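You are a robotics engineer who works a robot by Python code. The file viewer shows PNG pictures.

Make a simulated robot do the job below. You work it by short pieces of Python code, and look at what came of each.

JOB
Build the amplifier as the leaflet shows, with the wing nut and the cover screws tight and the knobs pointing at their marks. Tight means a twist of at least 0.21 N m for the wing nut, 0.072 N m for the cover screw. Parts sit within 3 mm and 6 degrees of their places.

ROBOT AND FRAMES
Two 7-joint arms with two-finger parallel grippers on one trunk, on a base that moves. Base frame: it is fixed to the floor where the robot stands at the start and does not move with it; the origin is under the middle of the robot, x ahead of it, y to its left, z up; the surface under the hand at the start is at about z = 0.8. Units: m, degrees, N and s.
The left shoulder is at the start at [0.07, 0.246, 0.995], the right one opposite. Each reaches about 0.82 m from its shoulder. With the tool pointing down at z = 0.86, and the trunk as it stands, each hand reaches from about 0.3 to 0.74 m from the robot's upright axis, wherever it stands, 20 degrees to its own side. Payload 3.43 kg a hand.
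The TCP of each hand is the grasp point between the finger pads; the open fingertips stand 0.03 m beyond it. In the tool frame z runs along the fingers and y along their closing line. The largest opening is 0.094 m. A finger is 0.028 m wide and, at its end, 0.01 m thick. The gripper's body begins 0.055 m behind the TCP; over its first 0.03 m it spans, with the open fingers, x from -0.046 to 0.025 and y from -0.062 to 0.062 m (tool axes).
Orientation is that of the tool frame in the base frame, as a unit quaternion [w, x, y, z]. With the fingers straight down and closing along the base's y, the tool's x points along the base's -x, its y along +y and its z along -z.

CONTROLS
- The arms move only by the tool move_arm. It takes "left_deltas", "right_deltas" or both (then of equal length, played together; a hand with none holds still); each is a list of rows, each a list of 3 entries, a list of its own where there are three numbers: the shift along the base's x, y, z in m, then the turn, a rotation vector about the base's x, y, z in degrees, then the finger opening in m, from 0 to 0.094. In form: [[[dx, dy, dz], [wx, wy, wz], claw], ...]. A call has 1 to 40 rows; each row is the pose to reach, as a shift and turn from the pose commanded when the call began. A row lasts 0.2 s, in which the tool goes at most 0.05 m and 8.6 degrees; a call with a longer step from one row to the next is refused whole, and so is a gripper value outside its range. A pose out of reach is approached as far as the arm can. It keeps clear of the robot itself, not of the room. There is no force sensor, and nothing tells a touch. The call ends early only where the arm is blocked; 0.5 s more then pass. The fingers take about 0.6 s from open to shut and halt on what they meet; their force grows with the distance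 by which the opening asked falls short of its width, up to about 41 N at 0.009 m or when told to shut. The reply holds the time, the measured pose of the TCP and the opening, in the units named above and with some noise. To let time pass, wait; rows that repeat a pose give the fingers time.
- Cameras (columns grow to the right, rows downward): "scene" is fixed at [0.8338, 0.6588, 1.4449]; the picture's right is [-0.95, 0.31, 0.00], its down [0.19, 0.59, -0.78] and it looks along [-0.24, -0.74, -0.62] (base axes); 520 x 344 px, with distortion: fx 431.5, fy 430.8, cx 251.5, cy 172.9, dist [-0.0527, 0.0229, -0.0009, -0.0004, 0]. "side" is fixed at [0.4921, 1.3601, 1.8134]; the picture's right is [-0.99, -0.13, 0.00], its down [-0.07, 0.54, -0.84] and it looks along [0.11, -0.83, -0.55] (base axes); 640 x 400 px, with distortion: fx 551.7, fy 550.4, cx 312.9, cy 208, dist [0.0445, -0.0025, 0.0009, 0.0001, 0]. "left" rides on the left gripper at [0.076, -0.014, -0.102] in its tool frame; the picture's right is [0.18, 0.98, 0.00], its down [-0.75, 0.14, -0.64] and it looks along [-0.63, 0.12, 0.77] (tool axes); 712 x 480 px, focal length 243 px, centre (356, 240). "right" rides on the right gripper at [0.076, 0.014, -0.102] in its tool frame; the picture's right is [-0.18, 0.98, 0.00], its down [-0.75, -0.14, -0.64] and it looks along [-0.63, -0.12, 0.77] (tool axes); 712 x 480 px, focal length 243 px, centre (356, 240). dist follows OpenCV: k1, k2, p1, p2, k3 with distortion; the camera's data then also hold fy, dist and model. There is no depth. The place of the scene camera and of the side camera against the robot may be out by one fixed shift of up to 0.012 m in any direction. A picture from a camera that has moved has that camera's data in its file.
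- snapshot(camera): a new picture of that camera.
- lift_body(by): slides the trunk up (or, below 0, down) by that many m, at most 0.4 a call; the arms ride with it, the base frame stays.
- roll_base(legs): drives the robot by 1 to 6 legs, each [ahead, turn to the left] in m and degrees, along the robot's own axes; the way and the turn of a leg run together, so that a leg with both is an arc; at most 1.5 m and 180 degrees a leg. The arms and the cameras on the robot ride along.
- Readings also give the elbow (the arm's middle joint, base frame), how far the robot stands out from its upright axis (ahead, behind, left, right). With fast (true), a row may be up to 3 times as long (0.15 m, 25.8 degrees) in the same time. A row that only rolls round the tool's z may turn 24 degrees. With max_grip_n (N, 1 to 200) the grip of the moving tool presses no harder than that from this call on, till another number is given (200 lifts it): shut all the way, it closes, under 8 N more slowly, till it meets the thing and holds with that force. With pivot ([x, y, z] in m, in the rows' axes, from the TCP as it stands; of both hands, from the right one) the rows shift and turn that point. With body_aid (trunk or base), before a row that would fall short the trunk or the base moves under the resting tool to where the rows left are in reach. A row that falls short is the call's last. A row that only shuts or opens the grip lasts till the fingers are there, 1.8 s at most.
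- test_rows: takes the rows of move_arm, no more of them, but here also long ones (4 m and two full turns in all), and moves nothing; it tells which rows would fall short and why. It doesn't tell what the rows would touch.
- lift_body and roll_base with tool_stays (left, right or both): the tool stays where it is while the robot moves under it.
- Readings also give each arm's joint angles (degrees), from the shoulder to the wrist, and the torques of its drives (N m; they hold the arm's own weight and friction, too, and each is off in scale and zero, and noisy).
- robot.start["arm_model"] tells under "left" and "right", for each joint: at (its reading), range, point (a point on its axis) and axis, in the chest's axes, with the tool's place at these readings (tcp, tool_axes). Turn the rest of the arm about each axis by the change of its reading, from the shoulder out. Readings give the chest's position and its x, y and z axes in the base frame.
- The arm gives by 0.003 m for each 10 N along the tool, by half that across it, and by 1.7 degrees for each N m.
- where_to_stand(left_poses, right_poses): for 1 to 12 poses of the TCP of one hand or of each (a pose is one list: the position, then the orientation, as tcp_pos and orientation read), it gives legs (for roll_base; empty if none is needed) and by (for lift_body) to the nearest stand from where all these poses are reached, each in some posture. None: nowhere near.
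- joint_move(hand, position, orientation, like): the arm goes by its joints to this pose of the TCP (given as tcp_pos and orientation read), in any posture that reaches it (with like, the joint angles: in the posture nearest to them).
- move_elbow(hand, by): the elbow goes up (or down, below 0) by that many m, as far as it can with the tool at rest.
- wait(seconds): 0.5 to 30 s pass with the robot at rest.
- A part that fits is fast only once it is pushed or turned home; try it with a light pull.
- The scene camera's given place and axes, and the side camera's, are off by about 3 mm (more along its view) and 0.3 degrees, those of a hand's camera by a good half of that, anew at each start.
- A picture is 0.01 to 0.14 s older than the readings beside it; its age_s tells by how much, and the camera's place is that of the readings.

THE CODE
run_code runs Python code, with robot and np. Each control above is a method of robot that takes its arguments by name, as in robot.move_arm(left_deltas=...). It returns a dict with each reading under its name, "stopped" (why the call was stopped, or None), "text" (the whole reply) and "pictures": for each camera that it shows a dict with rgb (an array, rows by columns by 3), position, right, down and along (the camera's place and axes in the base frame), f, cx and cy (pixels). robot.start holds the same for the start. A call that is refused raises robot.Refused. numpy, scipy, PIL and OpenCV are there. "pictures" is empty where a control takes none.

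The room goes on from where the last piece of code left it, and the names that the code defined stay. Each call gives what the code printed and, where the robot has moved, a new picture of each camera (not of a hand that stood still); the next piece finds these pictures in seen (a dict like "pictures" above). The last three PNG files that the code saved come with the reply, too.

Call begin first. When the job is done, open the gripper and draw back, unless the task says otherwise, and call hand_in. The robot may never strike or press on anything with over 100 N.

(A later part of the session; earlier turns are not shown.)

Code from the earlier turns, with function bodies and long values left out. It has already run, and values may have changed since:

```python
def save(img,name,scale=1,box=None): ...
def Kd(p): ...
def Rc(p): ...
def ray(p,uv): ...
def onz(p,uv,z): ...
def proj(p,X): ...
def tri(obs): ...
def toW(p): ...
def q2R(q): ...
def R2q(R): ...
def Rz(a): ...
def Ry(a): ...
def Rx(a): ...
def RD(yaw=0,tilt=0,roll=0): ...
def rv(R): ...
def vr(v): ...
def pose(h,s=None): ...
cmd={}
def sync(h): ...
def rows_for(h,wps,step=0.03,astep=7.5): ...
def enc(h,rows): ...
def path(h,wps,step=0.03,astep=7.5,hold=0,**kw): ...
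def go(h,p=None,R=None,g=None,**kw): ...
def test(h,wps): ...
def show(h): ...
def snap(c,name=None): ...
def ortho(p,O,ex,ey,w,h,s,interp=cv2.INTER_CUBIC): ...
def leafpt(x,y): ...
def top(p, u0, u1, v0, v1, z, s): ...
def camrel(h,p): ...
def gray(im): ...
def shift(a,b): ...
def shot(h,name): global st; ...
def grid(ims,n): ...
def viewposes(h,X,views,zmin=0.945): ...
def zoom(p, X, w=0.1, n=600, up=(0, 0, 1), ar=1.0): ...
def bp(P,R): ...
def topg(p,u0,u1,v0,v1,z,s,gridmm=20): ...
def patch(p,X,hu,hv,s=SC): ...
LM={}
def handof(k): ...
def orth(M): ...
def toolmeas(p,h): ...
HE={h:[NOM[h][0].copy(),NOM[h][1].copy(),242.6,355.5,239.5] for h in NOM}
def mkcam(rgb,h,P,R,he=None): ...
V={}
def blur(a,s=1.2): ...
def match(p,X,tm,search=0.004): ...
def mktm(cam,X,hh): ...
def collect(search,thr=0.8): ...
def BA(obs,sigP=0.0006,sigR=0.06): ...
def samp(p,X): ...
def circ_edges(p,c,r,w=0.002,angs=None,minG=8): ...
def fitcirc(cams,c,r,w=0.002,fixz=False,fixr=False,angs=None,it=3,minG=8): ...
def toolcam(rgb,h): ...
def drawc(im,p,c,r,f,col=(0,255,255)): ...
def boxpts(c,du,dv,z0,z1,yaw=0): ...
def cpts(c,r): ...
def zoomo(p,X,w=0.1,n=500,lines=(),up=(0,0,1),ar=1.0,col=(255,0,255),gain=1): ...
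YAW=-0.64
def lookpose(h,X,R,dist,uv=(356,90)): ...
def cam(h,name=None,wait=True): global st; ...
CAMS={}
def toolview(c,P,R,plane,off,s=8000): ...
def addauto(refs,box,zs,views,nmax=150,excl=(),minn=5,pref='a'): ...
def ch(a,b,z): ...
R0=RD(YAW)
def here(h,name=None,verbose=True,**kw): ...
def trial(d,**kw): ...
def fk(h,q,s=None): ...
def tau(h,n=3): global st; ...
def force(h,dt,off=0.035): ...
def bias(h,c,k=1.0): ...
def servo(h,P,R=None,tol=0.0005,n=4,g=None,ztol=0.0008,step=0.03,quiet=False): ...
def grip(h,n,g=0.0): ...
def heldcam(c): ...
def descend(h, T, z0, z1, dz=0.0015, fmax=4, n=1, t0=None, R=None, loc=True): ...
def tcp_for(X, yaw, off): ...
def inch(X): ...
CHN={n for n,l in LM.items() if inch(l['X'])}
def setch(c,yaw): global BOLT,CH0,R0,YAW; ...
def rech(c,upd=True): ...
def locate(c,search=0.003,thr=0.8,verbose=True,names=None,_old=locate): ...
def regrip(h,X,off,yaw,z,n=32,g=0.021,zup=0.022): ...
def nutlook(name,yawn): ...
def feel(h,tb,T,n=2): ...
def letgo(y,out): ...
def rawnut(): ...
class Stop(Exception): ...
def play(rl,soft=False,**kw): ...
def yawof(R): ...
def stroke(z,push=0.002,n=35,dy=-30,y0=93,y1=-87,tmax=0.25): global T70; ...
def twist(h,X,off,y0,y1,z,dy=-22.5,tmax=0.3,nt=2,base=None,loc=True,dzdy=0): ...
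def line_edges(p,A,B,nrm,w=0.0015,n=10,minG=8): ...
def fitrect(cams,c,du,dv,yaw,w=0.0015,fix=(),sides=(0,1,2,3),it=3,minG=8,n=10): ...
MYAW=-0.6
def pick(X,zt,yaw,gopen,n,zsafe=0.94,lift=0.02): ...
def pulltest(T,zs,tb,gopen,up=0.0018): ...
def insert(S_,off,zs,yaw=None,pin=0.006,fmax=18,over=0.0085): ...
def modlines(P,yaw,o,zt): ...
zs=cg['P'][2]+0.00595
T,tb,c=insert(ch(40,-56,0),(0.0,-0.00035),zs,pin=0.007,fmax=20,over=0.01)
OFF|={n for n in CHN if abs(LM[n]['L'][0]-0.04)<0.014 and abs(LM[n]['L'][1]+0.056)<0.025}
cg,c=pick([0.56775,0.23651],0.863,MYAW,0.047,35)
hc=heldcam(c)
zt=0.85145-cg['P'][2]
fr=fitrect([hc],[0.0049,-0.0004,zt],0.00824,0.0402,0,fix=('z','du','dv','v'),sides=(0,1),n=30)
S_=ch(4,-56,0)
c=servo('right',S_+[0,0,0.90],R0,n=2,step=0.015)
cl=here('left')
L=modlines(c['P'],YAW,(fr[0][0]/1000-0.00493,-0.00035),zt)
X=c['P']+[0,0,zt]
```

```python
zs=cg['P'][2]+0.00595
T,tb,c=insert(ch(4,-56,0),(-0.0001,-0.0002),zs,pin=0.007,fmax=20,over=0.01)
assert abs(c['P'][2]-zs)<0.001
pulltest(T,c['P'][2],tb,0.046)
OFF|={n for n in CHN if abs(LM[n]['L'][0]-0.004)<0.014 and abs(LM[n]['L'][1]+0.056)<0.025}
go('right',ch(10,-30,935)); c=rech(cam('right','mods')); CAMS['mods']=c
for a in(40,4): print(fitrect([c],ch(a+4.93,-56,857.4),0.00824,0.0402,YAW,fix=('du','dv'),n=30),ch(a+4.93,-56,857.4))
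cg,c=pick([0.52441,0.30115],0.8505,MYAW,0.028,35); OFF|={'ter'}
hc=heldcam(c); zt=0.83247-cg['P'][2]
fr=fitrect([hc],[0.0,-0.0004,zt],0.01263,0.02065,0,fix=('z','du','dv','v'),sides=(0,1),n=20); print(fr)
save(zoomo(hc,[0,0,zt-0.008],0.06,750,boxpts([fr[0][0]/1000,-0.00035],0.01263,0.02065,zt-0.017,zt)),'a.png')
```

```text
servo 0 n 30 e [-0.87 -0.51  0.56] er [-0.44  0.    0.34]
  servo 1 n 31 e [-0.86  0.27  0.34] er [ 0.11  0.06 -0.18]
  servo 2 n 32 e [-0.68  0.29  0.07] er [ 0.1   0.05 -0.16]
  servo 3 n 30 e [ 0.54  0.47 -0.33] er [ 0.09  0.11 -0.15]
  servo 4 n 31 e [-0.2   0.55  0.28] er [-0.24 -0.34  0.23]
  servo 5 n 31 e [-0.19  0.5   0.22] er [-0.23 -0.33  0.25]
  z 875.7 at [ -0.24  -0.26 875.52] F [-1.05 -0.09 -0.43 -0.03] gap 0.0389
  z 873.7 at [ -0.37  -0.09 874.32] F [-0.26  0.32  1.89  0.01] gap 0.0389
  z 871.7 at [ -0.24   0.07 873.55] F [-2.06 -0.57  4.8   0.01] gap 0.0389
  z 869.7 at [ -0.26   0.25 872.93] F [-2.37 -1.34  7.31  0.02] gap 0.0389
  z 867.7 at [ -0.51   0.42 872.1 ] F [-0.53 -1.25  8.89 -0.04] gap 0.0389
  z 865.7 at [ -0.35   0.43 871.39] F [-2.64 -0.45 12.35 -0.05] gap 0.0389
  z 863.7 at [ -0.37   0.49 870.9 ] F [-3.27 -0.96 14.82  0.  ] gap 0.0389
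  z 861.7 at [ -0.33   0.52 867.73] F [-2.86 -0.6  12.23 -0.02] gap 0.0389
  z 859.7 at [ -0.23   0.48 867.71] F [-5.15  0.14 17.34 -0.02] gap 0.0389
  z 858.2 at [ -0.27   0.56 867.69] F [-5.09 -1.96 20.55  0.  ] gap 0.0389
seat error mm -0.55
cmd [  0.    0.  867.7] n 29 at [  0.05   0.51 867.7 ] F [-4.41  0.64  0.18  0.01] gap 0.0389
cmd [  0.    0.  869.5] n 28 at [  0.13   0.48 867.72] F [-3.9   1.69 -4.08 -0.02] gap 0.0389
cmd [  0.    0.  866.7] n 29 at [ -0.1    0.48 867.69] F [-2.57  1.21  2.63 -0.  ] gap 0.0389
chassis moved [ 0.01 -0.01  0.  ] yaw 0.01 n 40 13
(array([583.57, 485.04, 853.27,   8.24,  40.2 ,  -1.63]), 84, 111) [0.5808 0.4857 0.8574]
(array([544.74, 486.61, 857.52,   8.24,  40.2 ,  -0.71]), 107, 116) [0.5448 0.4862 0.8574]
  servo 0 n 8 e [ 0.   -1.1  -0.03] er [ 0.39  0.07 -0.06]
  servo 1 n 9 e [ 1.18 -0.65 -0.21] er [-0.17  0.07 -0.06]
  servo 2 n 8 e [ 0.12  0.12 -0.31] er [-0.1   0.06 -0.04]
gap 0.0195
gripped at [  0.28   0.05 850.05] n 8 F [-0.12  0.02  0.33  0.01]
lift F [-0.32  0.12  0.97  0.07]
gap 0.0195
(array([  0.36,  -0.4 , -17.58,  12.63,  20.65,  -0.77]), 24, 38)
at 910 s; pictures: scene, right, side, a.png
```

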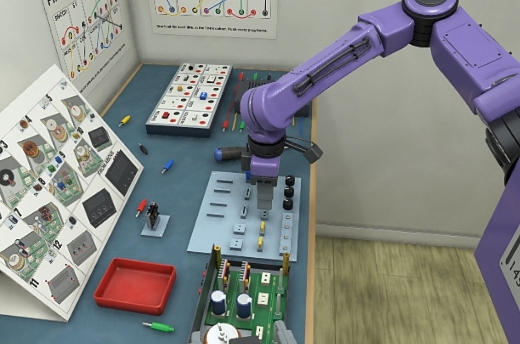

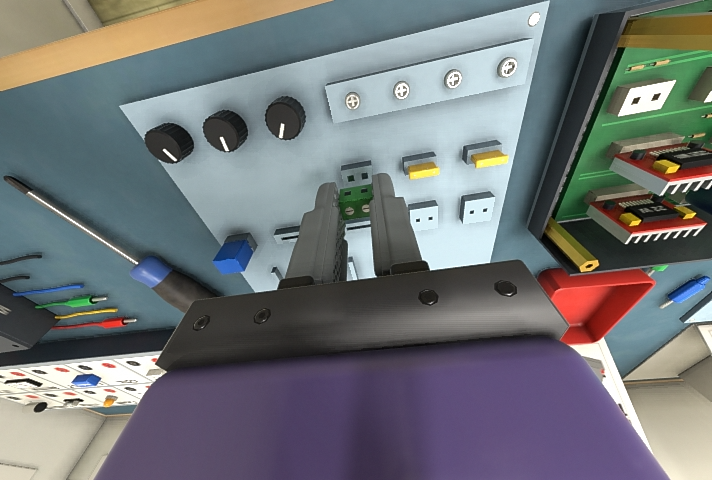

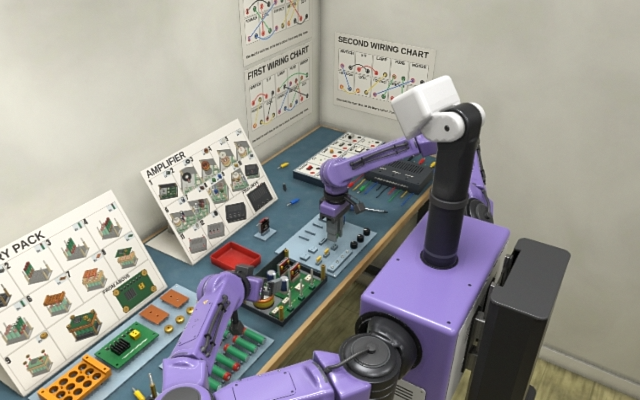

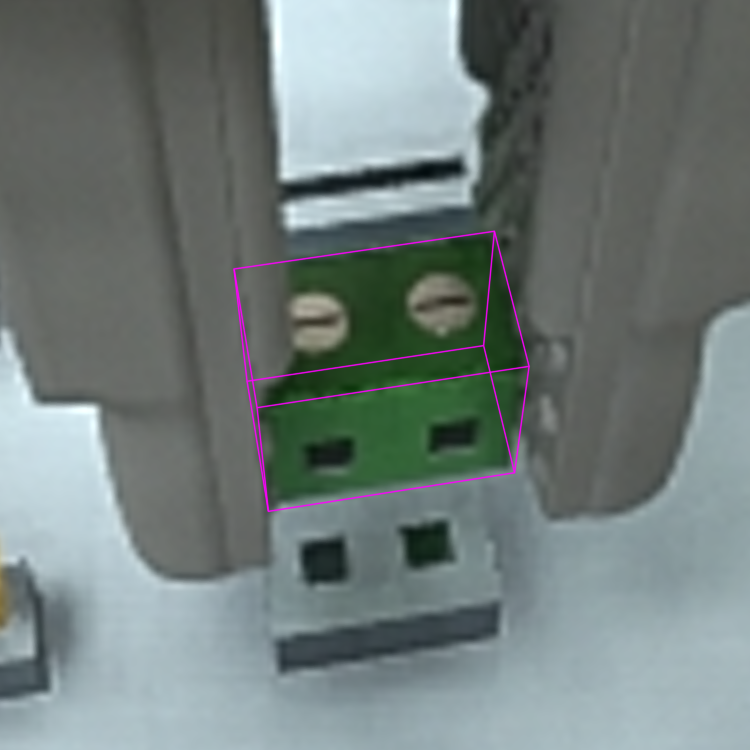

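```python
def carry(S_,z=0.94,R=None):
    P=cmd['right'][0]
    path('right',[([P[0],P[1],z],None,None),([S_[0],S_[1],z],R0 if R is None else R,None)],step=0.035)
zs=cg['P'][2]+0.00595
carry(ch(-28,-74,0))
T,tb,c=insert(ch(-28,-74,0),(0.0001,-0.0003),zs,pin=0.007,fmax=20,over=0.01)
save(zoomo(c,ch(-28,-74,828),0.08,750),'a.png')
if abs(c['P'][2]-zs)<0.001: pulltest(T,c['P'][2],tb,0.027)
```

```text
servo 0 n 22 e [-0.17 -0.18 -1.38] er [ 0.07  0.15 -0.23]
  servo 1 n 23 e [-0.06  0.81 -0.9 ] er [ 0.08  0.21 -0.27]
  servo 2 n 20 e [-0.11 -0.09 -0.02] er [ 0.09 -0.33  0.23]
  z 863.5 at [  0.02  -0.04 864.29] F [ 0.16  0.25 -0.49  0.01] gap 0.0195
  z 861.5 at [ -0.74  -1.27 862.05] F [ 0.03 -0.04  0.52  0.  ] gap 0.0195
  z 859.5 at [ -0.67  -0.05 859.87] F [ 0.15  0.06 -0.27  0.01] gap 0.0195
  z 857.5 at [ -0.61  -0.44 858.01] F [ 0.08  2.26  0.55 -0.02] gap 0.0195
  z 855.5 at [ -0.53  -0.06 856.12] F [-0.61  5.6   2.38  0.02] gap 0.0195
  z 853.5 at [ -0.54  -0.05 855.92] F [-0.33  2.48  7.61  0.03] gap 0.0195
  z 851.5 at [ -0.53  -0.08 855.88] F [-0.58  1.62  9.27 -0.02] gap 0.0195
  z 849.5 at [ -0.65   0.02 856.04] F [-0.35 -1.31 15.86  0.03] gap 0.0195
  z 847.5 at [ -0.63  -0.04 856.  ] F [-1.02 -0.19 17.64  0.01] gap 0.0195
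  z 846.0 at [ -0.63   0.06 855.9 ] F [-1.86 -2.83 23.94 -0.02] gap 0.0195
seat error mm -0.1
cmd [  0.    0.  855.9] n 20 at [ -0.6   -0.1  855.92] F [ 1.81  5.51 -0.35 -0.06] gap 0.0195
cmd [  0.    0.  857.7] n 19 at [ -0.72  -0.5  857.72] F [ 0.03  3.33 -0.94  0.  ] gap 0.0195
cmd [  0.    0.  854.9] n 19 at [ -0.7   -0.38 855.85] F [ 0.    0.53  0.84 -0.  ] gap 0.0195
at 937 s; pictures: scene, right, side, a.png
```

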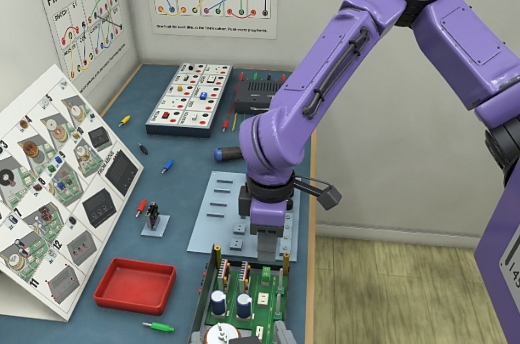

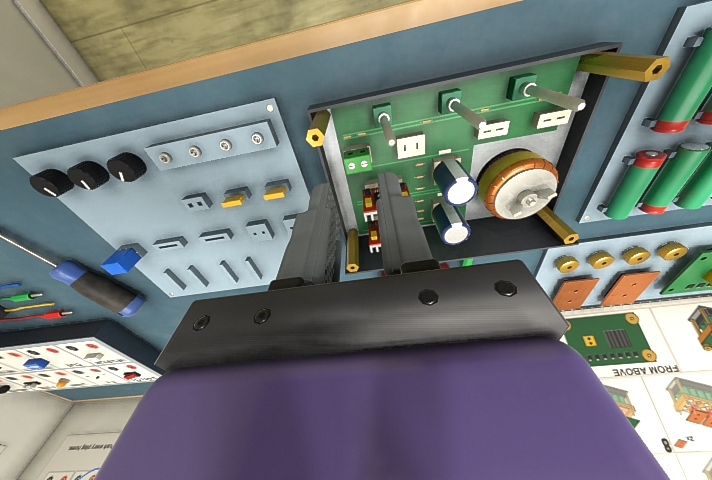

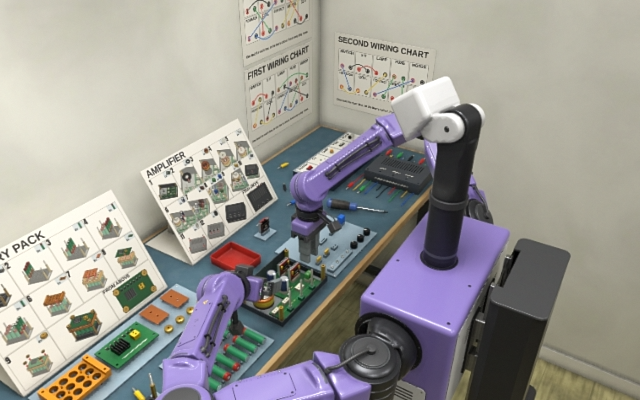

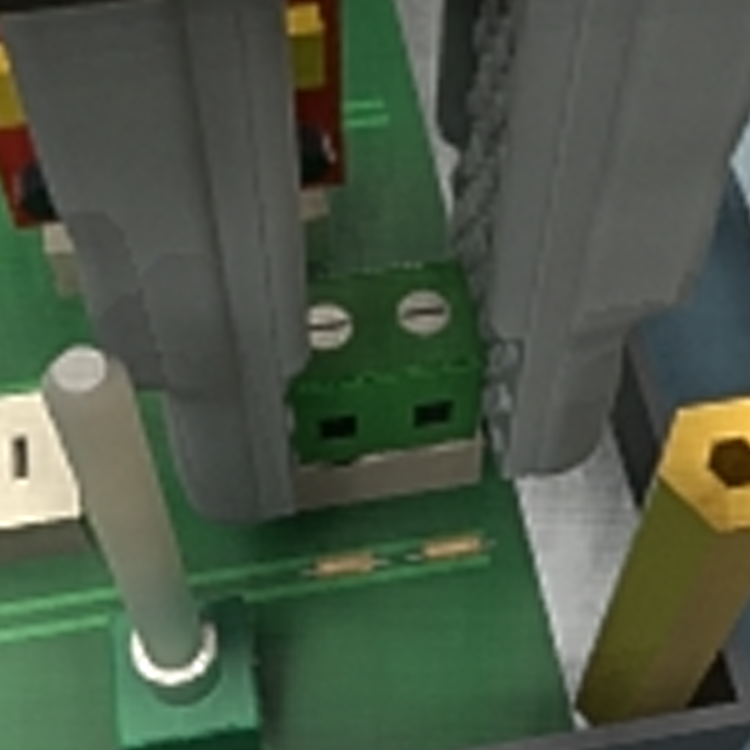

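```python
S_=ch(-28,-74,0); c=here('right')
print(fitrect([c],ch(-28,-74,838.4),0.01263,0.02065,YAW,fix=('du','dv'),n=20),ch(-28,-74,838.4))
T=tcp_for(S_,YAW,(0,-0.00035))
c=servo('right',T+[0,0,0.858],R0,n=3,step=0.015)
tb=tau('right',2); grip('right',38); cg=here('right',verbose=False); print((cg['P']-T)*1000)
go('right',T+[0,0,0.875],step=0.004); c=here('right',verbose=False); print((c['P']-T)*1000,c['gap'])
R=RD(-50,50); P=lookpose('left',ch(-28,-74,832),R,0.25,(356,100)); print(P,P+R@HE['left'][0])
print(test('left',[(P+[0,0,0.04],R,None),(P,R,None)]))
save(zoomo(c,ch(-28,-74,835),0.08,750),'a.png')
```

```text
locate n 34 / 46 med 0.35 corr [ 0.19  0.44 -0.48  0.25 -0.16  0.53] sd [0.09 0.08 0.09]
(array([503.88, 468.79, 846.41,  12.63,  20.65,  -1.74]), 64, 80) [0.5076 0.4688 0.8384]
  servo 0 n 21 e [-1.03 -0.45  0.73] er [ 0.05 -0.3   0.2 ]
  servo 1 n 21 e [ 0.44 -0.33  0.53] er [ 0.03  0.2  -0.24]
  servo 2 n 20 e [ 0.37 -0.36  0.57] er [ 0.04  0.19 -0.24]
gap 0.0195
[  0.6154  -0.3003 858.256 ]
[ -0.2584  -0.4672 875.2013] 0.0195
[0.4535 0.5412 0.9505] [0.3624 0.6287 0.9579]
every row is in reach
at 945 s; pictures: scene, right, side, a.png
```

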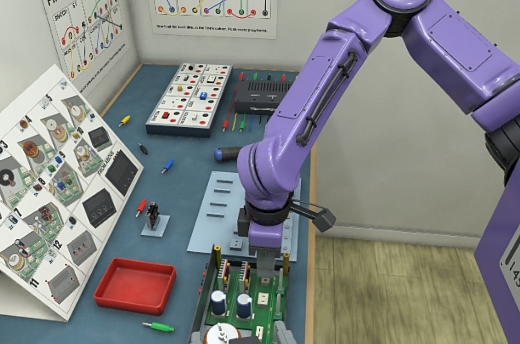

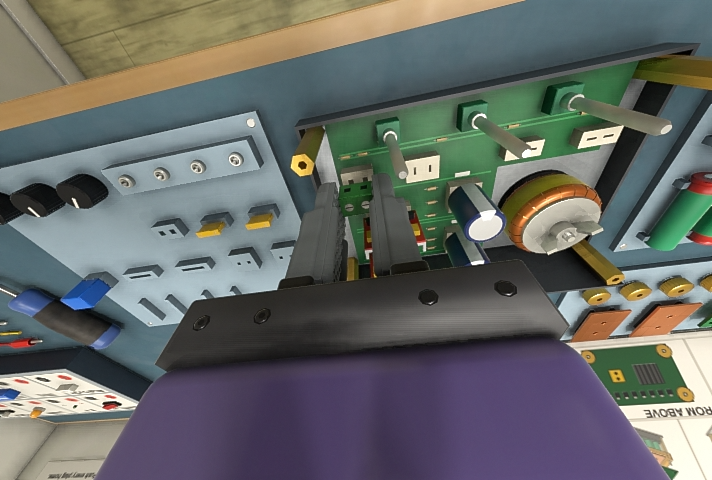

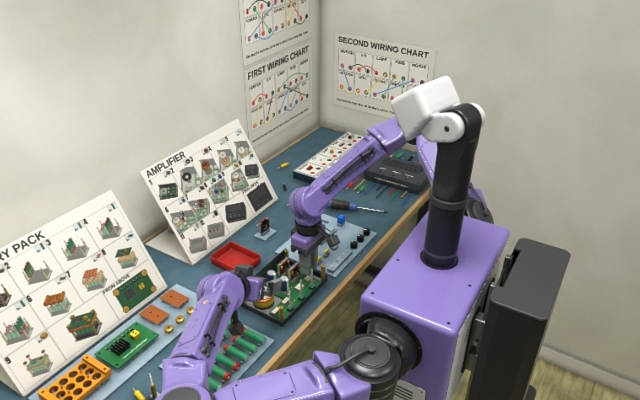

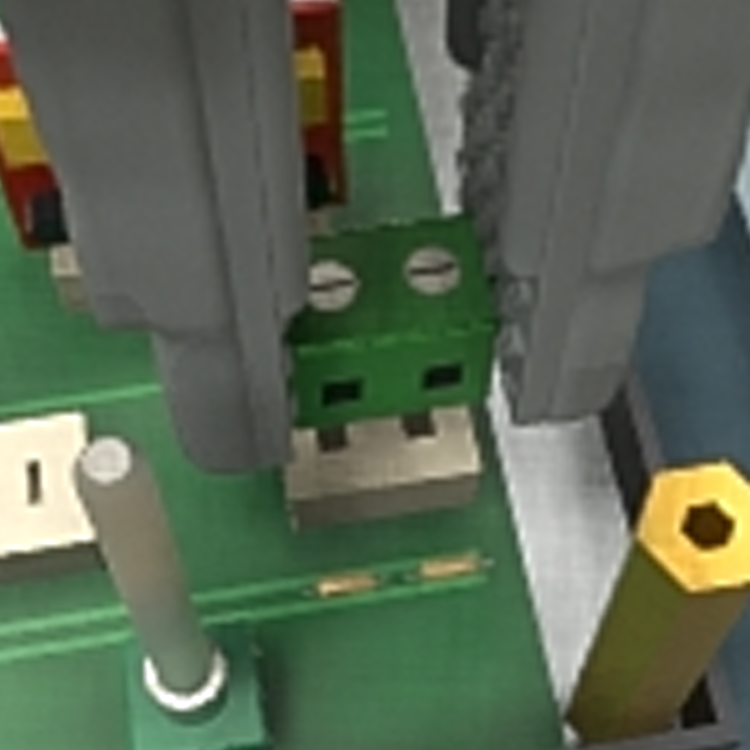

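```python
go('right',T+[0,0,0.96],step=0.02)
go('right',[0.52,0.585,0.975],RD(65))
c=here('right'); cl=here('left')
X=c['P']+[0,0,-0.035]
def gridl(X,yaw):
    L=[]
    for k in range(-10,11,5): L.append([X+Rz(yaw)@np.array([0,k/1000,-0.012]),X+Rz(yaw)@np.array([0,k/1000,-0.010])])
    return L
save(np.hstack([zoomo(cl,X,0.06,750,gridl(X,65),gain=1.3),top(V['cr5']['cam'],0.4925,0.5225,0.453,0.483,0.8213,25000)]),'a.png')
```

```text
locate n 39 / 45 med 0.24 corr [-0.17  0.09 -0.08  0.28 -0.05 -0.35] sd [0.12 0.12 0.15]
locate n 15 / 22 med 0.58 corr [-0.05  0.42 -0.18 -0.47  0.12  0.11] sd [0.16 0.32 0.22]
Traceback (most recent call last):
  File "code80", line 10, in <module>
    save(np.hstack([zoomo(cl,X,0.06,750,gridl(X,65),gain=1.3),top(V['cr5']['cam'],0.4925,0.5225,0.453,0.483,0.8213,25000)]),'a.png')
         ~~~~~~~~~^^^^^^^^^^^^^^^^^^^^^^^^^^^^^^^^^^^^^^^^^^^^^^^^^^^^^^^^^^^^^^^^^^^^^^^^^^^^^^^^^^^^^^^^^^^^^^^^^^^^^^^^^
ValueError: all the input array dimensions except for the concatenation axis must match exactly, but along dimension 0, the array at index 0 has size 750 and the array at index 1 has size 749
at 950 s; pictures: scene, right, side
```

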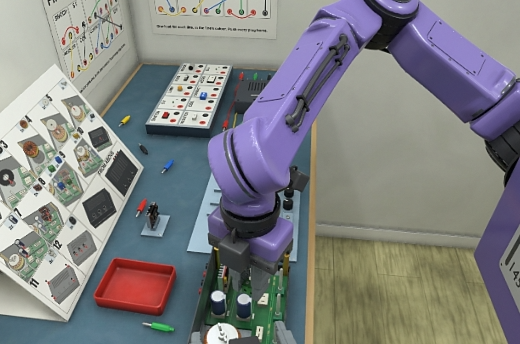

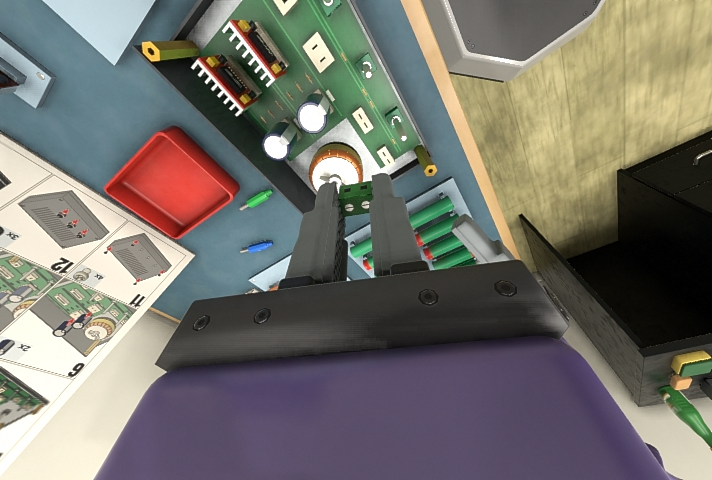

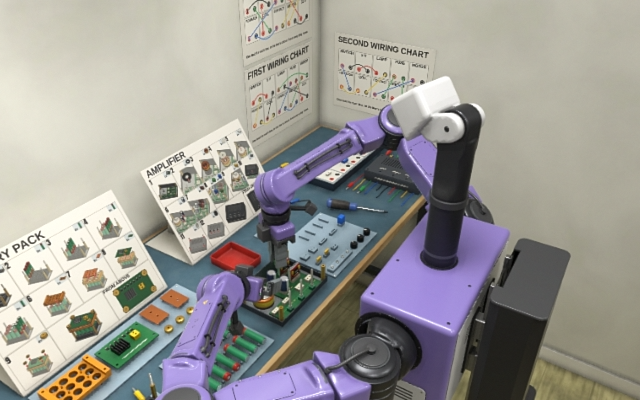

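```python
def hs(ims):
    H=max(i.shape[0] for i in ims); return np.hstack([np.pad(i,((0,H-i.shape[0]),(0,0),(0,0))) for i in ims])
save(hs([zoomo(cl,X,0.06,750,gridl(X,65),gain=1.3),top(V['cr5']['cam'],0.4925,0.5225,0.453,0.483,0.8213,25000)]),'a.png')
```

```text
at 950 s; pictures: a.png
```

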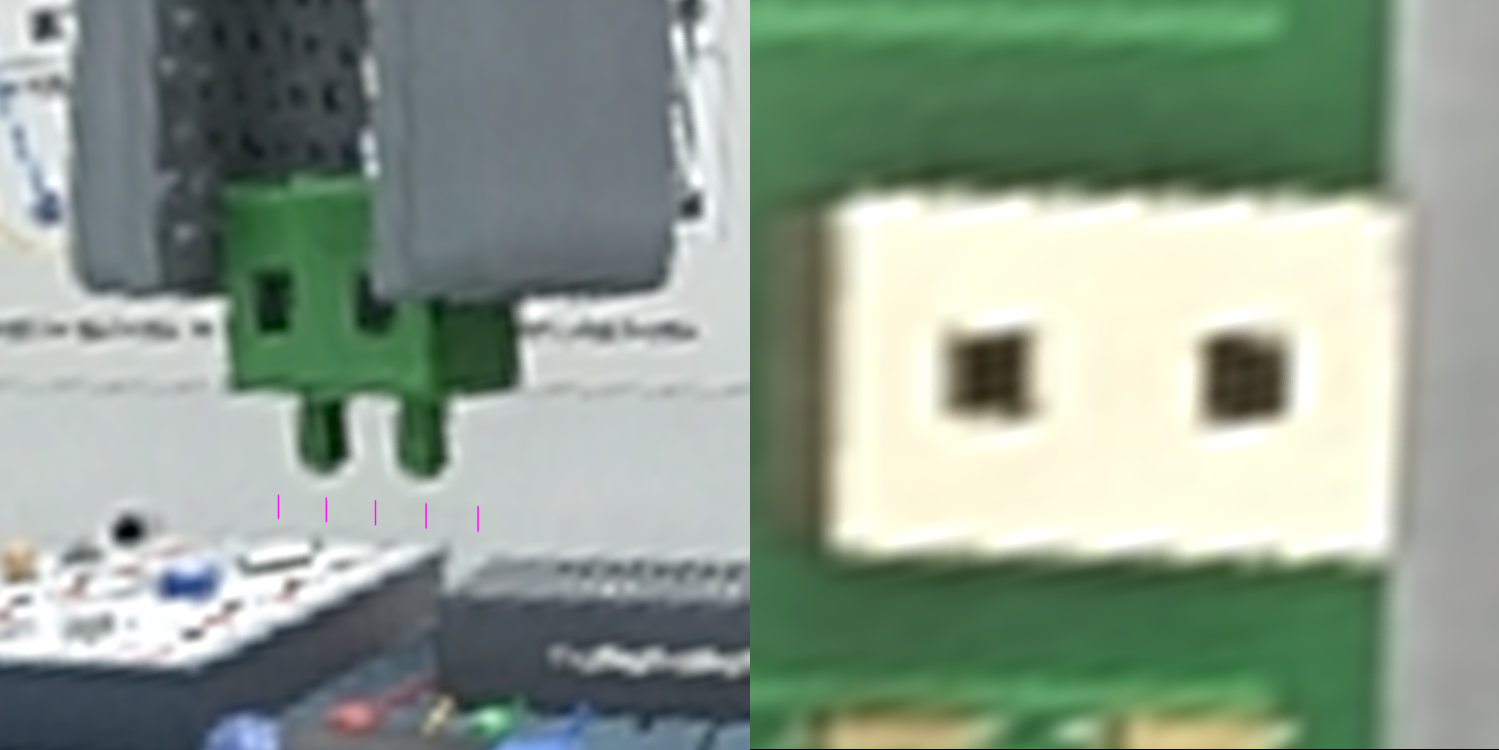

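```python
go('right',[0.52,0.56,0.96],R0)
zs=cg['P'][2]; off=(-0.0006,-0.0001)
hc=heldcam(c); zt=0.83842-zs
print(fitrect([hc],[-0.0006,-0.0004,zt],0.01263,0.02065,0,fix=('z','du','dv','v'),sides=(0,1),n=20))
carry(ch(-28,-74,0))
T=tcp_for(ch(-28,-74,0),YAW,off)
c=servo('right',T+[0,0,zs+0.02],R0,n=2,step=0.015,quiet=True)
c=servo('right',T+[0,0,zs+0.0085],R0,n=8,tol=0.0003)
tb=tau('right',3)
c,F=descend('right',T,zs+0.0085,zs-0.012,dz=0.0015,fmax=26,t0=tb)
go('right',T+[0,0,zs]); c,F=feel('right',tb,T,1)
go('right',T+[0,0,zs+0.002]); c,F=feel('right',tb,T,1)
```

```text
(array([ -0.71,  -0.4 , -19.84,  12.63,  20.65,   0.24]), 30, 38)
  servo 0 n 22 e [ 0.26  0.45 -0.64] er [-0.04  0.03 -0.3 ]
  servo 1 n 21 e [ 0.22  0.42 -0.62] er [-0.04  0.03 -0.31]
  servo 2 n 18 e [ 0.54 -0.59  0.23] er [-0.05  0.01  0.23]
  servo 3 n 22 e [0.53 0.31 0.02] er [-0.04 -0.    0.26]
  servo 4 n 22 e [-0.32  0.28 -0.15] er [-0.02  0.02  0.25]
  servo 5 n 21 e [-0.02 -0.74 -0.27] er [-0.03  0.01 -0.26]
  servo 6 n 21 e [-0.07 -0.71 -0.34] er [-0.04  0.02 -0.26]
  servo 7 n 22 e [0.   0.35 0.68] er [-0.05  0.08 -0.26]
  z 865.3 at [ -0.64  -0.7  865.25] F [-0.15 -0.16 -0.14  0.02] gap 0.0195
  z 863.8 at [ -0.52  -0.71 864.  ] F [ 0.18  0.23 -0.65 -0.03] gap 0.0195
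  z 862.3 at [ -0.34  -0.68 862.81] F [ 0.31  0.32  0.07 -0.01] gap 0.0195
  z 860.8 at [ -0.33   0.48 860.64] F [ 0.49  0.08 -1.06  0.02] gap 0.0195
  z 859.3 at [ -0.16  -0.13 859.79] F [-0.28  1.63  0.67 -0.04] gap 0.0195
  z 857.8 at [ -0.31  -0.03 858.1 ] F [-0.5   0.92  0.23  0.01] gap 0.0195
  z 856.3 at [ -0.14   0.28 858.24] F [-0.11 -0.08  4.94  0.01] gap 0.0195
  z 854.8 at [ -0.14   0.3  858.21] F [-0.54 -0.9   9.36  0.01] gap 0.0195
  z 853.3 at [ -0.16   0.32 858.22] F [-0.96 -1.76 12.42  0.03] gap 0.0195
  z 851.8 at [ -0.1    0.37 858.17] F [-2.67 -2.75 16.14  0.06] gap 0.0195
  z 850.3 at [ -0.13   0.35 858.19] F [-1.82 -3.31 18.91  0.1 ] gap 0.0195
  z 848.8 at [ -0.22   0.4  858.24] F [-1.15 -3.16 20.71  0.13] gap 0.0195
  z 847.3 at [ -0.28   0.39 858.17] F [-0.65 -3.74 24.49  0.07] gap 0.0195
  z 846.3 at [ -0.27   0.33 858.16] F [-1.69 -4.29 27.26  0.11] gap 0.0195
cmd [  0.    0.  858.3] n 20 at [  0.08   0.21 858.27] F [-0.16  0.02 -0.22 -0.  ] gap 0.0195
cmd [  0.    0.  860.3] n 20 at [  0.15   0.33 859.25] F [-0.11  0.05 -0.12  0.01] gap 0.0195
at 983 s; pictures: scene, right, side
```

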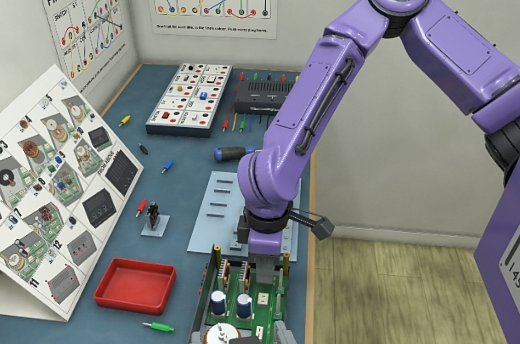

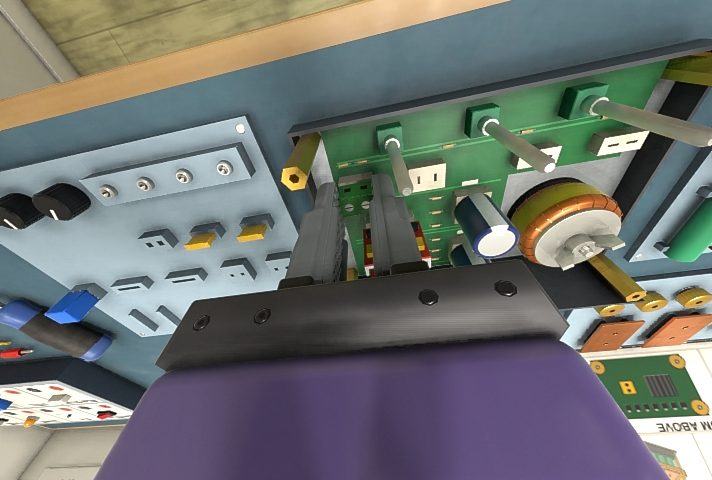

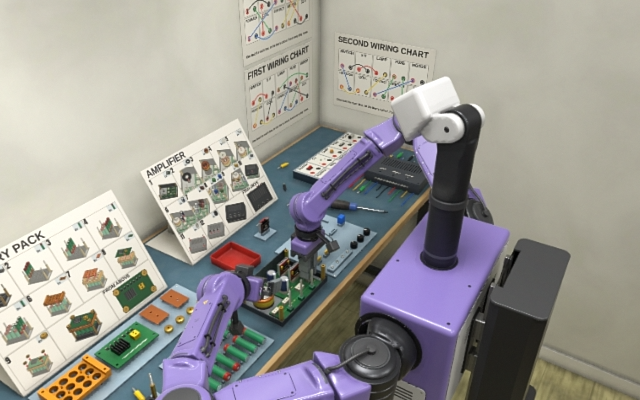

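```python
go('right',T+[0,0,0.875],step=0.004); go('right',T+[0,0,0.94],step=0.02)
T2=tcp_for(ch(-28,-74,0),YAW+180,(-0.0005,-0.0004))
wp=[(None,RD(YAW+90),None),(T2+[0,0,0.94],RD(YAW+179.9),None)]
print(test('right',wp+[(T2+[0,0,0.85],None,None)]))
path('right',wp,astep=8); R2=RD(YAW+180)
c=servo('right',T2+[0,0,zs+0.02],R2,n=3,step=0.015)
c=servo('right',T2+[0,0,zs+0.0085],R2,n=6,tol=0.0004)
save(zoomo(c,ch(-28,-74,835),0.08,750),'a.png')
```

```text
right hand would fall short: row 4, 5 (row 4: the arm would meet the robot's body; short by 0.001 m and 16.0 degrees; another posture of the arm reaches the last pose; with body_aid the robot looks for a place from which the rows are in reach)
  servo 0 n 11 e [-0.48 -0.48  0.5 ] er [-0.37  0.16  0.41]
  servo 1 n 11 e [ 0.59 -0.7  -0.94] er [ 0.21  0.18 -0.15]
  servo 2 n 12 e [ 0.92 -0.98  0.21] er [ 0.19  0.23 -0.17]
  servo 0 n 10 e [-0.98  1.49  0.42] er [-0.28 -0.26  0.36]
  servo 1 n 11 e [-0.09  0.03  0.38] er [ 0.1   0.16 -0.05]
at 998 s; pictures: scene, right, side, a.png
```

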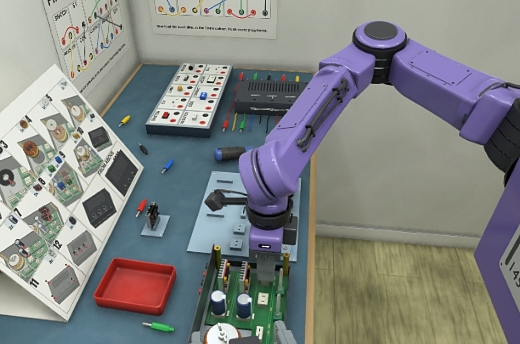

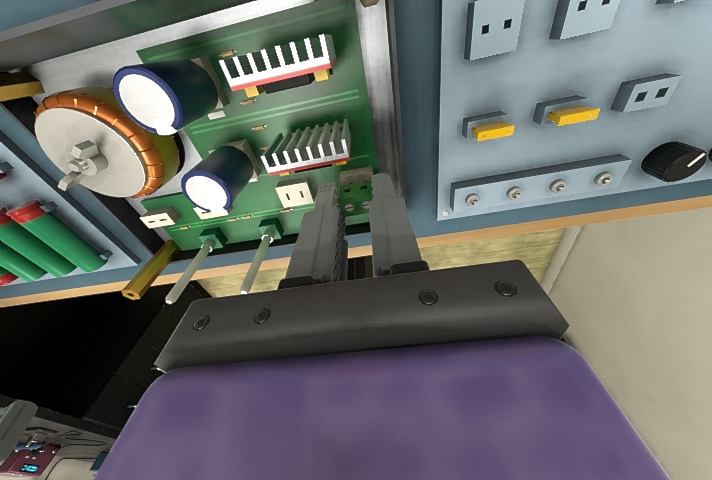

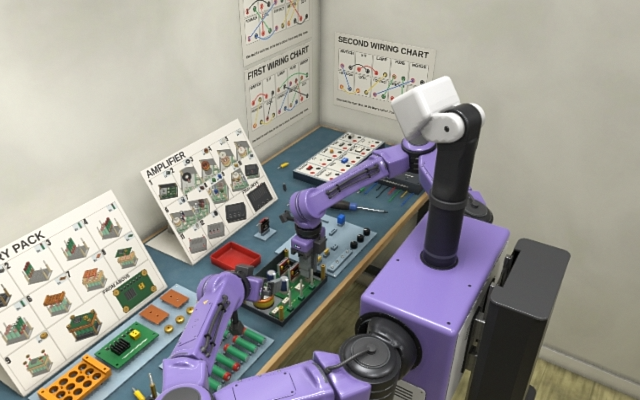

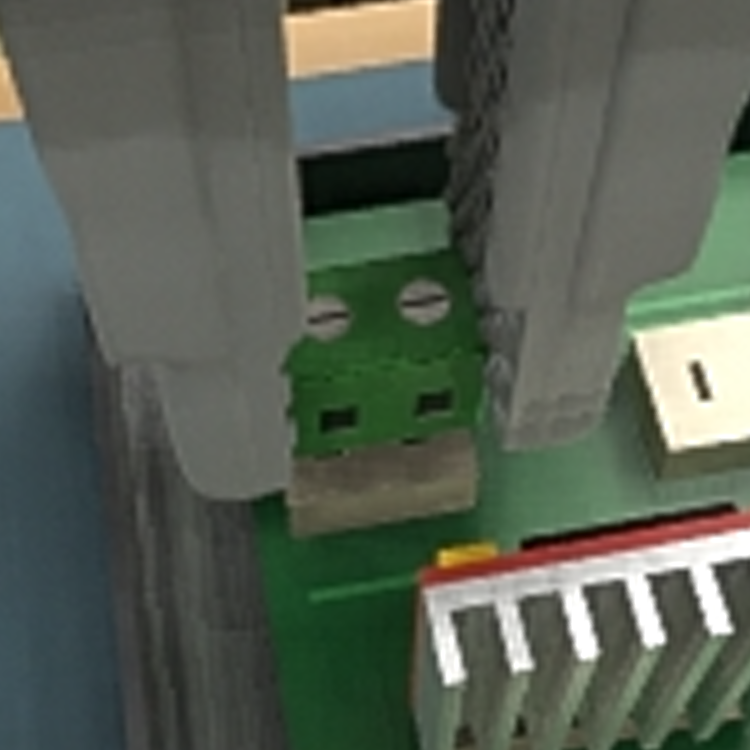

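```python
tb=tau('right',3)
c,F=descend('right',T2,zs+0.0085,zs-0.010,dz=0.0015,fmax=20,t0=tb)
go('right',T2+[0,0,zs]); c,F=feel('right',tb,T2,1)
go('right',T2+[0,0,zs+0.0025]); c,F=feel('right',tb,T2,1)
```

```text
z 865.3 at [ -0.05   0.39 864.77] F [-0.12  0.21 -0.2  -0.03] gap 0.0195
  z 863.8 at [  0.07  -0.69 862.46] F [ 0.18  0.15 -0.18 -0.02] gap 0.0195
  z 862.3 at [  0.27  -0.43 861.62] F [ 0.05  0.58  0.6  -0.02] gap 0.0195
  z 860.8 at [  0.09  -0.51 859.59] F [0.56 0.19 0.63 0.  ] gap 0.0195
  z 859.3 at [  0.25  -0.38 858.36] F [0.16 0.07 0.01 0.03] gap 0.0195
  z 857.8 at [  0.3   -0.11 858.09] F [ 0.42  0.26  2.47 -0.02] gap 0.0195
  z 856.3 at [  0.33  -0.13 858.11] F [ 0.03  1.61  4.29 -0.01] gap 0.0195
  z 854.8 at [  0.3   -0.14 858.11] F [-0.32  1.4   7.85  0.02] gap 0.0195
  z 853.3 at [  0.28  -0.06 858.13] F [-0.2  -1.39 11.87  0.  ] gap 0.0195
  z 851.8 at [  0.31   0.02 858.19] F [-0.94 -2.17 13.98  0.  ] gap 0.0195
  z 850.3 at [  0.19  -0.   858.02] F [-1.07 -2.84 20.09  0.06] gap 0.0195
cmd [  0.    0.  858.3] n 9 at [  0.39  -0.25 858.19] F [-0.04  2.01  2.82  0.07] gap 0.0195
cmd [  0.    0.  860.8] n 9 at [  0.39  -0.1  858.17] F [-0.04  0.99 -2.33  0.05] gap 0.0195
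at 1013 s; pictures: scene, right, side
```

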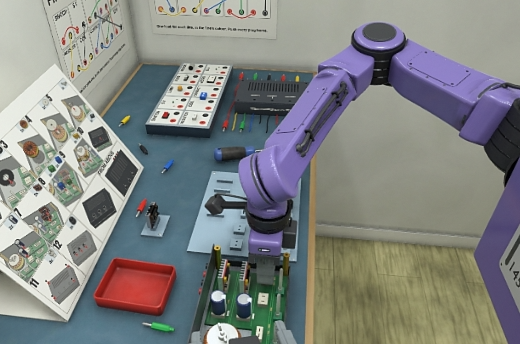

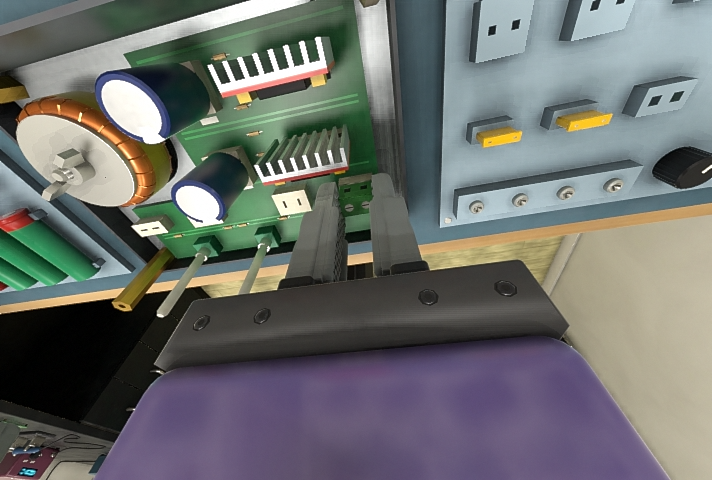

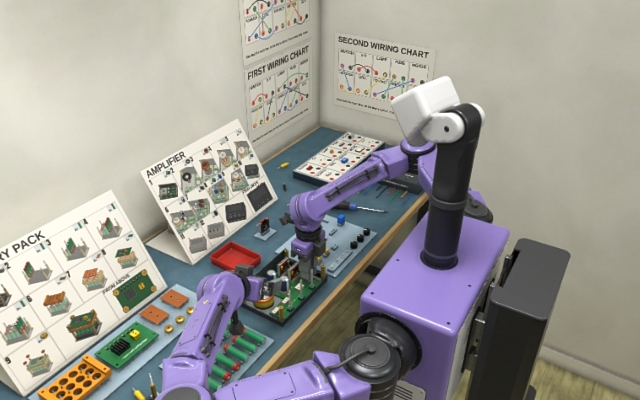

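```python
c,F=feel('right',tb,T2,2)
go('right',T2+[0,0,zs+0.0037]); c,F=feel('right',tb,T2,2)
```

```text
cmd [  0.    0.  860.8] n 8 at [  0.38  -0.09 858.16] F [-0.65  0.45 -2.68  0.05] gap 0.0195
cmd [  0.   0. 862.] n 11 at [  0.68  -0.19 861.15] F [-0.24 -0.11 -0.3   0.03] gap 0.0195
at 1017 s; pictures: scene, right, side
```

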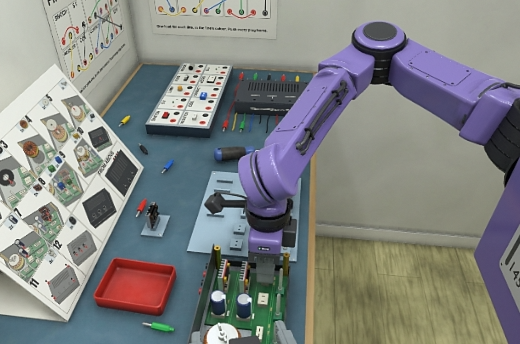

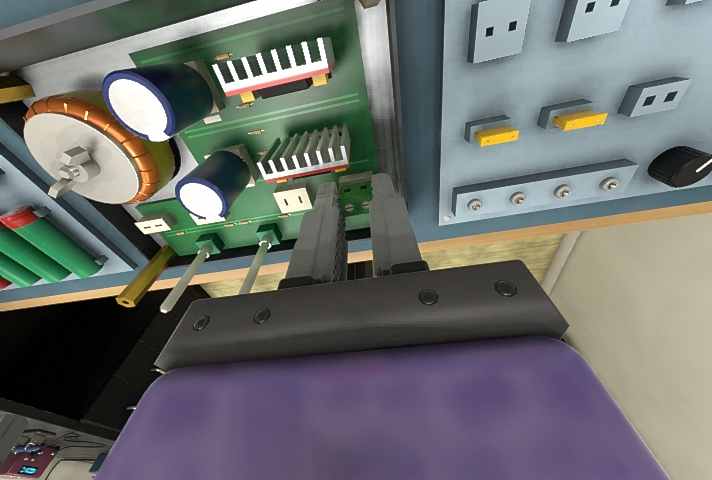

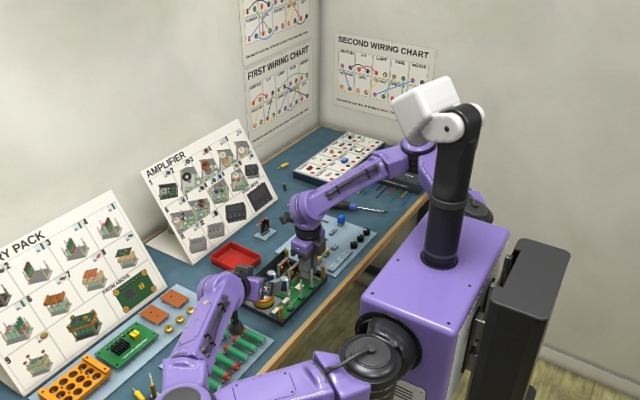

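```python
go('right',T2+[0,0,0.875],step=0.004); go('right',T2+[0,0,0.94],step=0.02)
path('right',[(None,RD(YAW+90),None),(T+[0,0,0.94],R0,None)],astep=8)
c=rech(cam('right')); bias('right',c,0.7)
T,tb,c=insert(ch(-28,-74,0),(-0.0005,-0.0003),zs,pin=0.007,fmax=20,over=0.009)
assert abs(c['P'][2]-zs)<0.001
go('right',T+[0,0,zs-0.002]); go('right',None,None,0.027,hold=2); go('right',T+[0,0,0.92],step=0.015)
OFF|={n for n in CHN if abs(LM[n]['L'][0]+0.028)<0.014 and abs(LM[n]['L'][1]+0.074)<0.018}
c=here('right'); save(zoomo(c,ch(-28,-74,830),0.08,750,boxpts(ch(-28,-74,0),0.01263,0.02065,0.8213,0.8384,YAW)),'a.png')
cg,c=pick([0.56975,0.18416],0.8545,MYAW,0.028,35); OFF|={'rel'}
hc=heldcam(c); zt=0.83863-cg['P'][2]
fr=fitrect([hc],[0.0,-0.0004,zt],0.01518,0.0204,0,fix=('z','du','dv','v'),sides=(0,1),n=20); print(fr)
save(zoomo(hc,[0,0,zt-0.01],0.06,750,boxpts([fr[0][0]/1000,-0.00035],0.01518,0.0204,zt-0.0233,zt)),'b.png')
```

```text
chassis moved [0.15 0.03 0.  ] yaw 0.03 n 33 10
  servo 0 n 22 e [0.91 1.12 0.07] er [-0.07  0.1  -0.05]
  servo 1 n 23 e [-0.18  1.09  1.05] er [-0.04  0.15 -0.01]
  servo 2 n 22 e [-0.35  0.07 -0.04] er [-0.03 -0.42  0.44]
  servo 3 n 21 e [-0.45 -0.77 -0.29] er [0.25 0.19 0.04]
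  servo 4 n 20 e [-0.5  -0.74  0.66] er [ 0.25  0.11 -0.  ]
  servo 5 n 22 e [-0.69  0.38 -0.57] er [-0.13 -0.37  0.03]
  z 865.8 at [ -0.59   0.42 865.98] F [ 0.38 -0.2  -0.99  0.02] gap 0.0195
  z 863.8 at [ -0.5    0.52 862.67] F [0.12 0.15 0.23 0.  ] gap 0.0195
  z 861.8 at [ -0.76   0.38 861.73] F [ 1.68  0.24  1.03 -0.03] gap 0.0195
  z 859.8 at [ -0.61  -0.2  859.88] F [ 0.1   1.21  0.4  -0.01] gap 0.0195
  z 857.8 at [ -0.21   0.06 858.19] F [ 0.79  0.88  1.71 -0.04] gap 0.0195
  z 855.8 at [ -0.26   0.14 858.26] F [ 2.39 -0.06  4.73  0.01] gap 0.0195
  z 853.8 at [ -0.21   0.09 858.04] F [ 2.37 -0.91 11.24  0.06] gap 0.0195
  z 851.8 at [ -0.28   0.27 858.15] F [-0.37 -2.36 14.33  0.11] gap 0.0195
  z 849.8 at [ -0.35   0.21 858.1 ] F [-0.74 -2.95 20.96  0.03] gap 0.0195
seat error mm -0.16
locate n 34 / 44 med 0.41 corr [-0.17 -0.27 -0.72 -0.31  0.1  -0.21] sd [0.09 0.08 0.1 ]
  servo 0 n 0 e [ 1.29  0.57 -0.36] er [0.18 0.02 0.21]
  servo 1 n 0 e [0.93 1.42 0.56] er [-0.3  -0.09 -0.29]
  servo 2 n 0 e [-0.2   0.41  0.51] er [0.1  0.05 0.11]
gap 0.0197
gripped at [ -0.37   0.91 854.67] n 0 F [-0.11  0.03  0.71  0.02]
lift F [ 0.14 -0.01 -0.06 -0.01]
gap 0.0197
(array([  0.1 ,  -0.4 , -16.04,  15.18,  20.4 ,   0.44]), 19, 36)
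at 1064 s; pictures: scene, right, side, a.png, b.png
```

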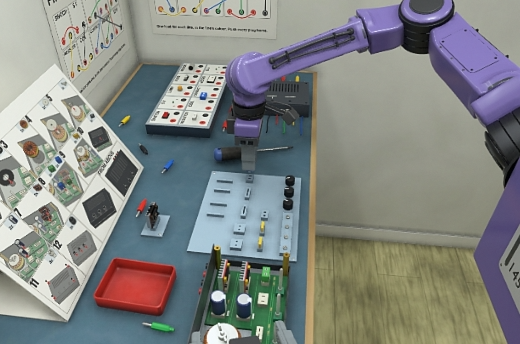

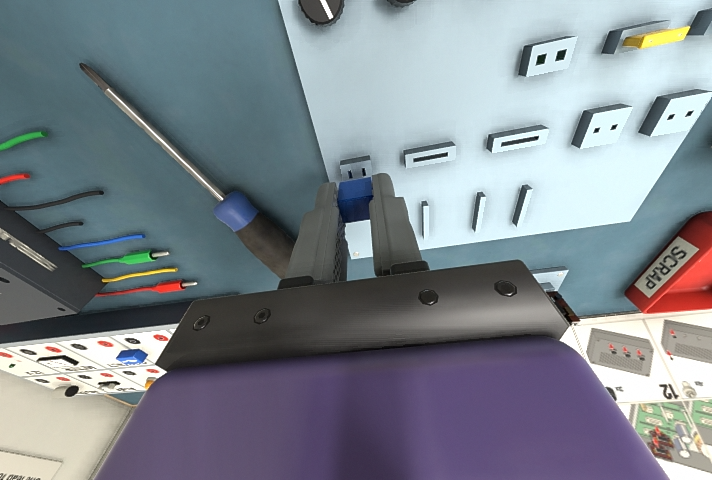

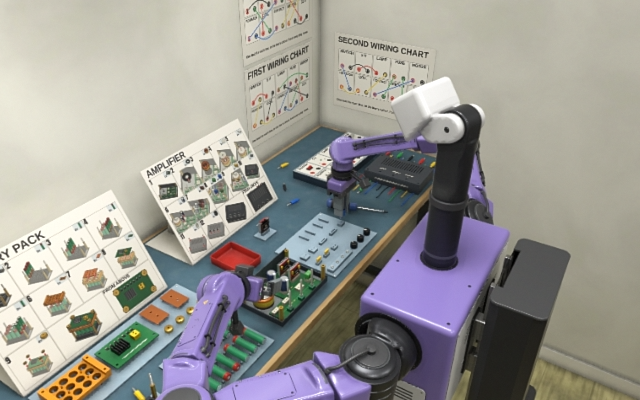

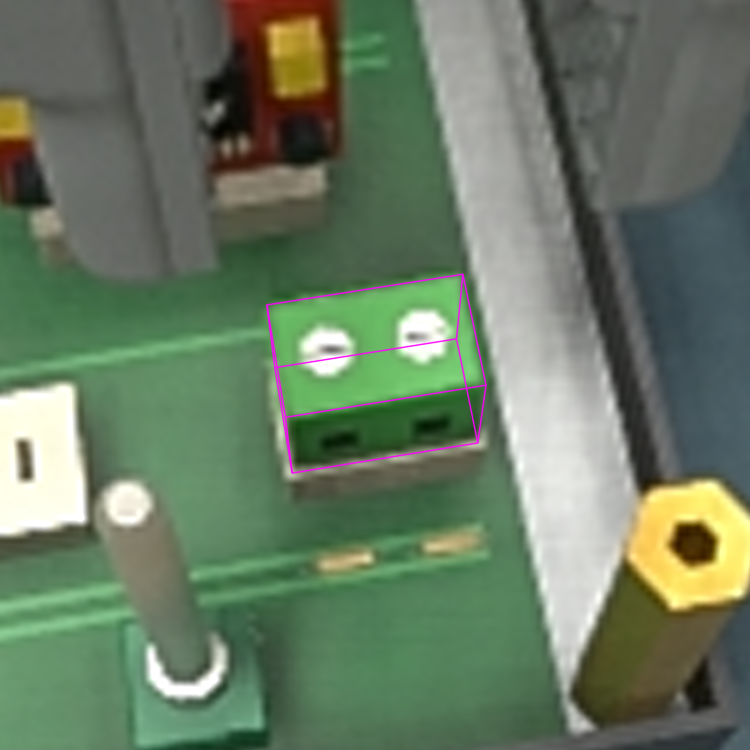

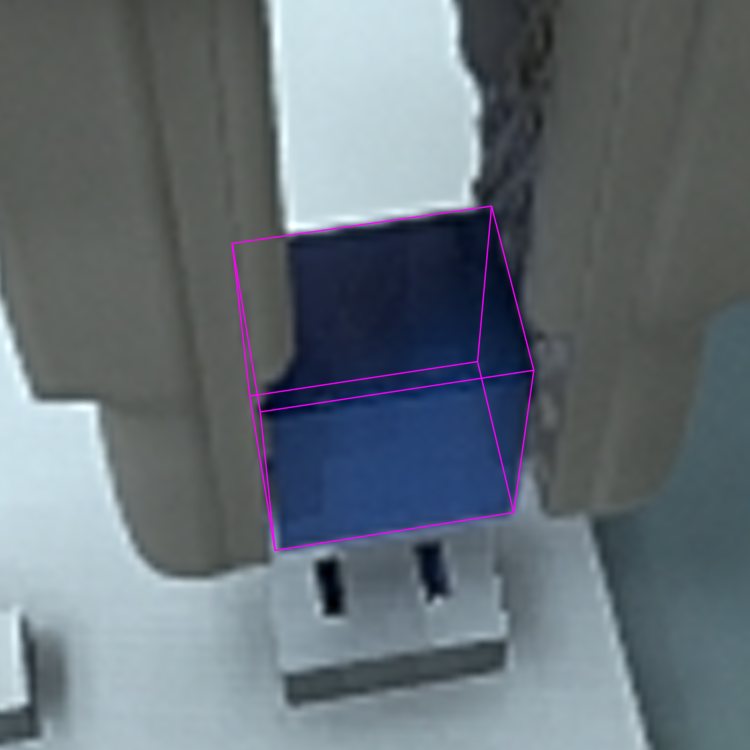

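```python
zs=cg['P'][2]+0.00595
carry(ch(-28,-30,0))
T,tb,c=insert(ch(-28,-30,0),(0.0002,-0.0003),zs,pin=0.007,fmax=20,over=0.01)
save(zoomo(c,ch(-28,-30,830),0.08,750),'a.png')
if abs(c['P'][2]-zs)<0.0012: pulltest(T,c['P'][2],tb,0.026)
```

```text
servo 0 n 17 e [-0.07  1.6  -0.2 ] er [0.25 0.1  0.32]
  servo 1 n 19 e [0.37 0.63 0.54] er [ 0.23  0.11 -0.17]
  servo 2 n 21 e [ 0.03 -0.23  0.24] er [ 0.19  0.12 -0.16]
  z 868.1 at [ -0.87  -0.29 868.13] F [-0.11 -0.05 -0.22 -0.01] gap 0.0197
  z 866.1 at [ -0.72  -0.24 867.13] F [ 0.08  0.12  1.03 -0.01] gap 0.0197
  z 864.1 at [ -0.77  -0.24 866.01] F [ 0.23 -0.46  2.75  0.01] gap 0.0197
  z 862.1 at [ -0.73  -0.22 865.38] F [ 0.   -1.42  6.76  0.05] gap 0.0197
  z 860.1 at [ -0.64   0.03 865.03] F [-0.24  0.41  8.53 -0.02] gap 0.0197
  z 858.1 at [ -0.1    0.24 864.09] F [ 0.6  -2.33 12.16 -0.01] gap 0.0197
  z 856.1 at [  0.29   0.22 861.  ] F [ 0.55 -2.2   9.76  0.03] gap 0.0197
  z 854.1 at [  0.27   0.16 860.16] F [ 1.9  -2.09 12.37  0.01] gap 0.0197
  z 852.1 at [  0.2    0.15 860.05] F [ 2.24 -2.72 18.09  0.01] gap 0.0197
  z 850.6 at [  0.21   0.12 859.98] F [ 1.76 -3.43 21.05  0.01] gap 0.0197
seat error mm -0.65
cmd [  0.   0. 860.] n 15 at [  0.27  -0.1  860.06] F [ 4.02  2.38 -0.28  0.02] gap 0.0197
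cmd [  0.    0.  861.8] n 17 at [  0.42  -0.15 860.01] F [ 2.3   2.9  -4.85  0.  ] gap 0.0197
cmd [  0.   0. 859.] n 16 at [  0.32  -0.1  860.  ] F [1.93 1.28 4.99 0.03] gap 0.0197
at 1092 s; pictures: scene, right, side, a.png
```

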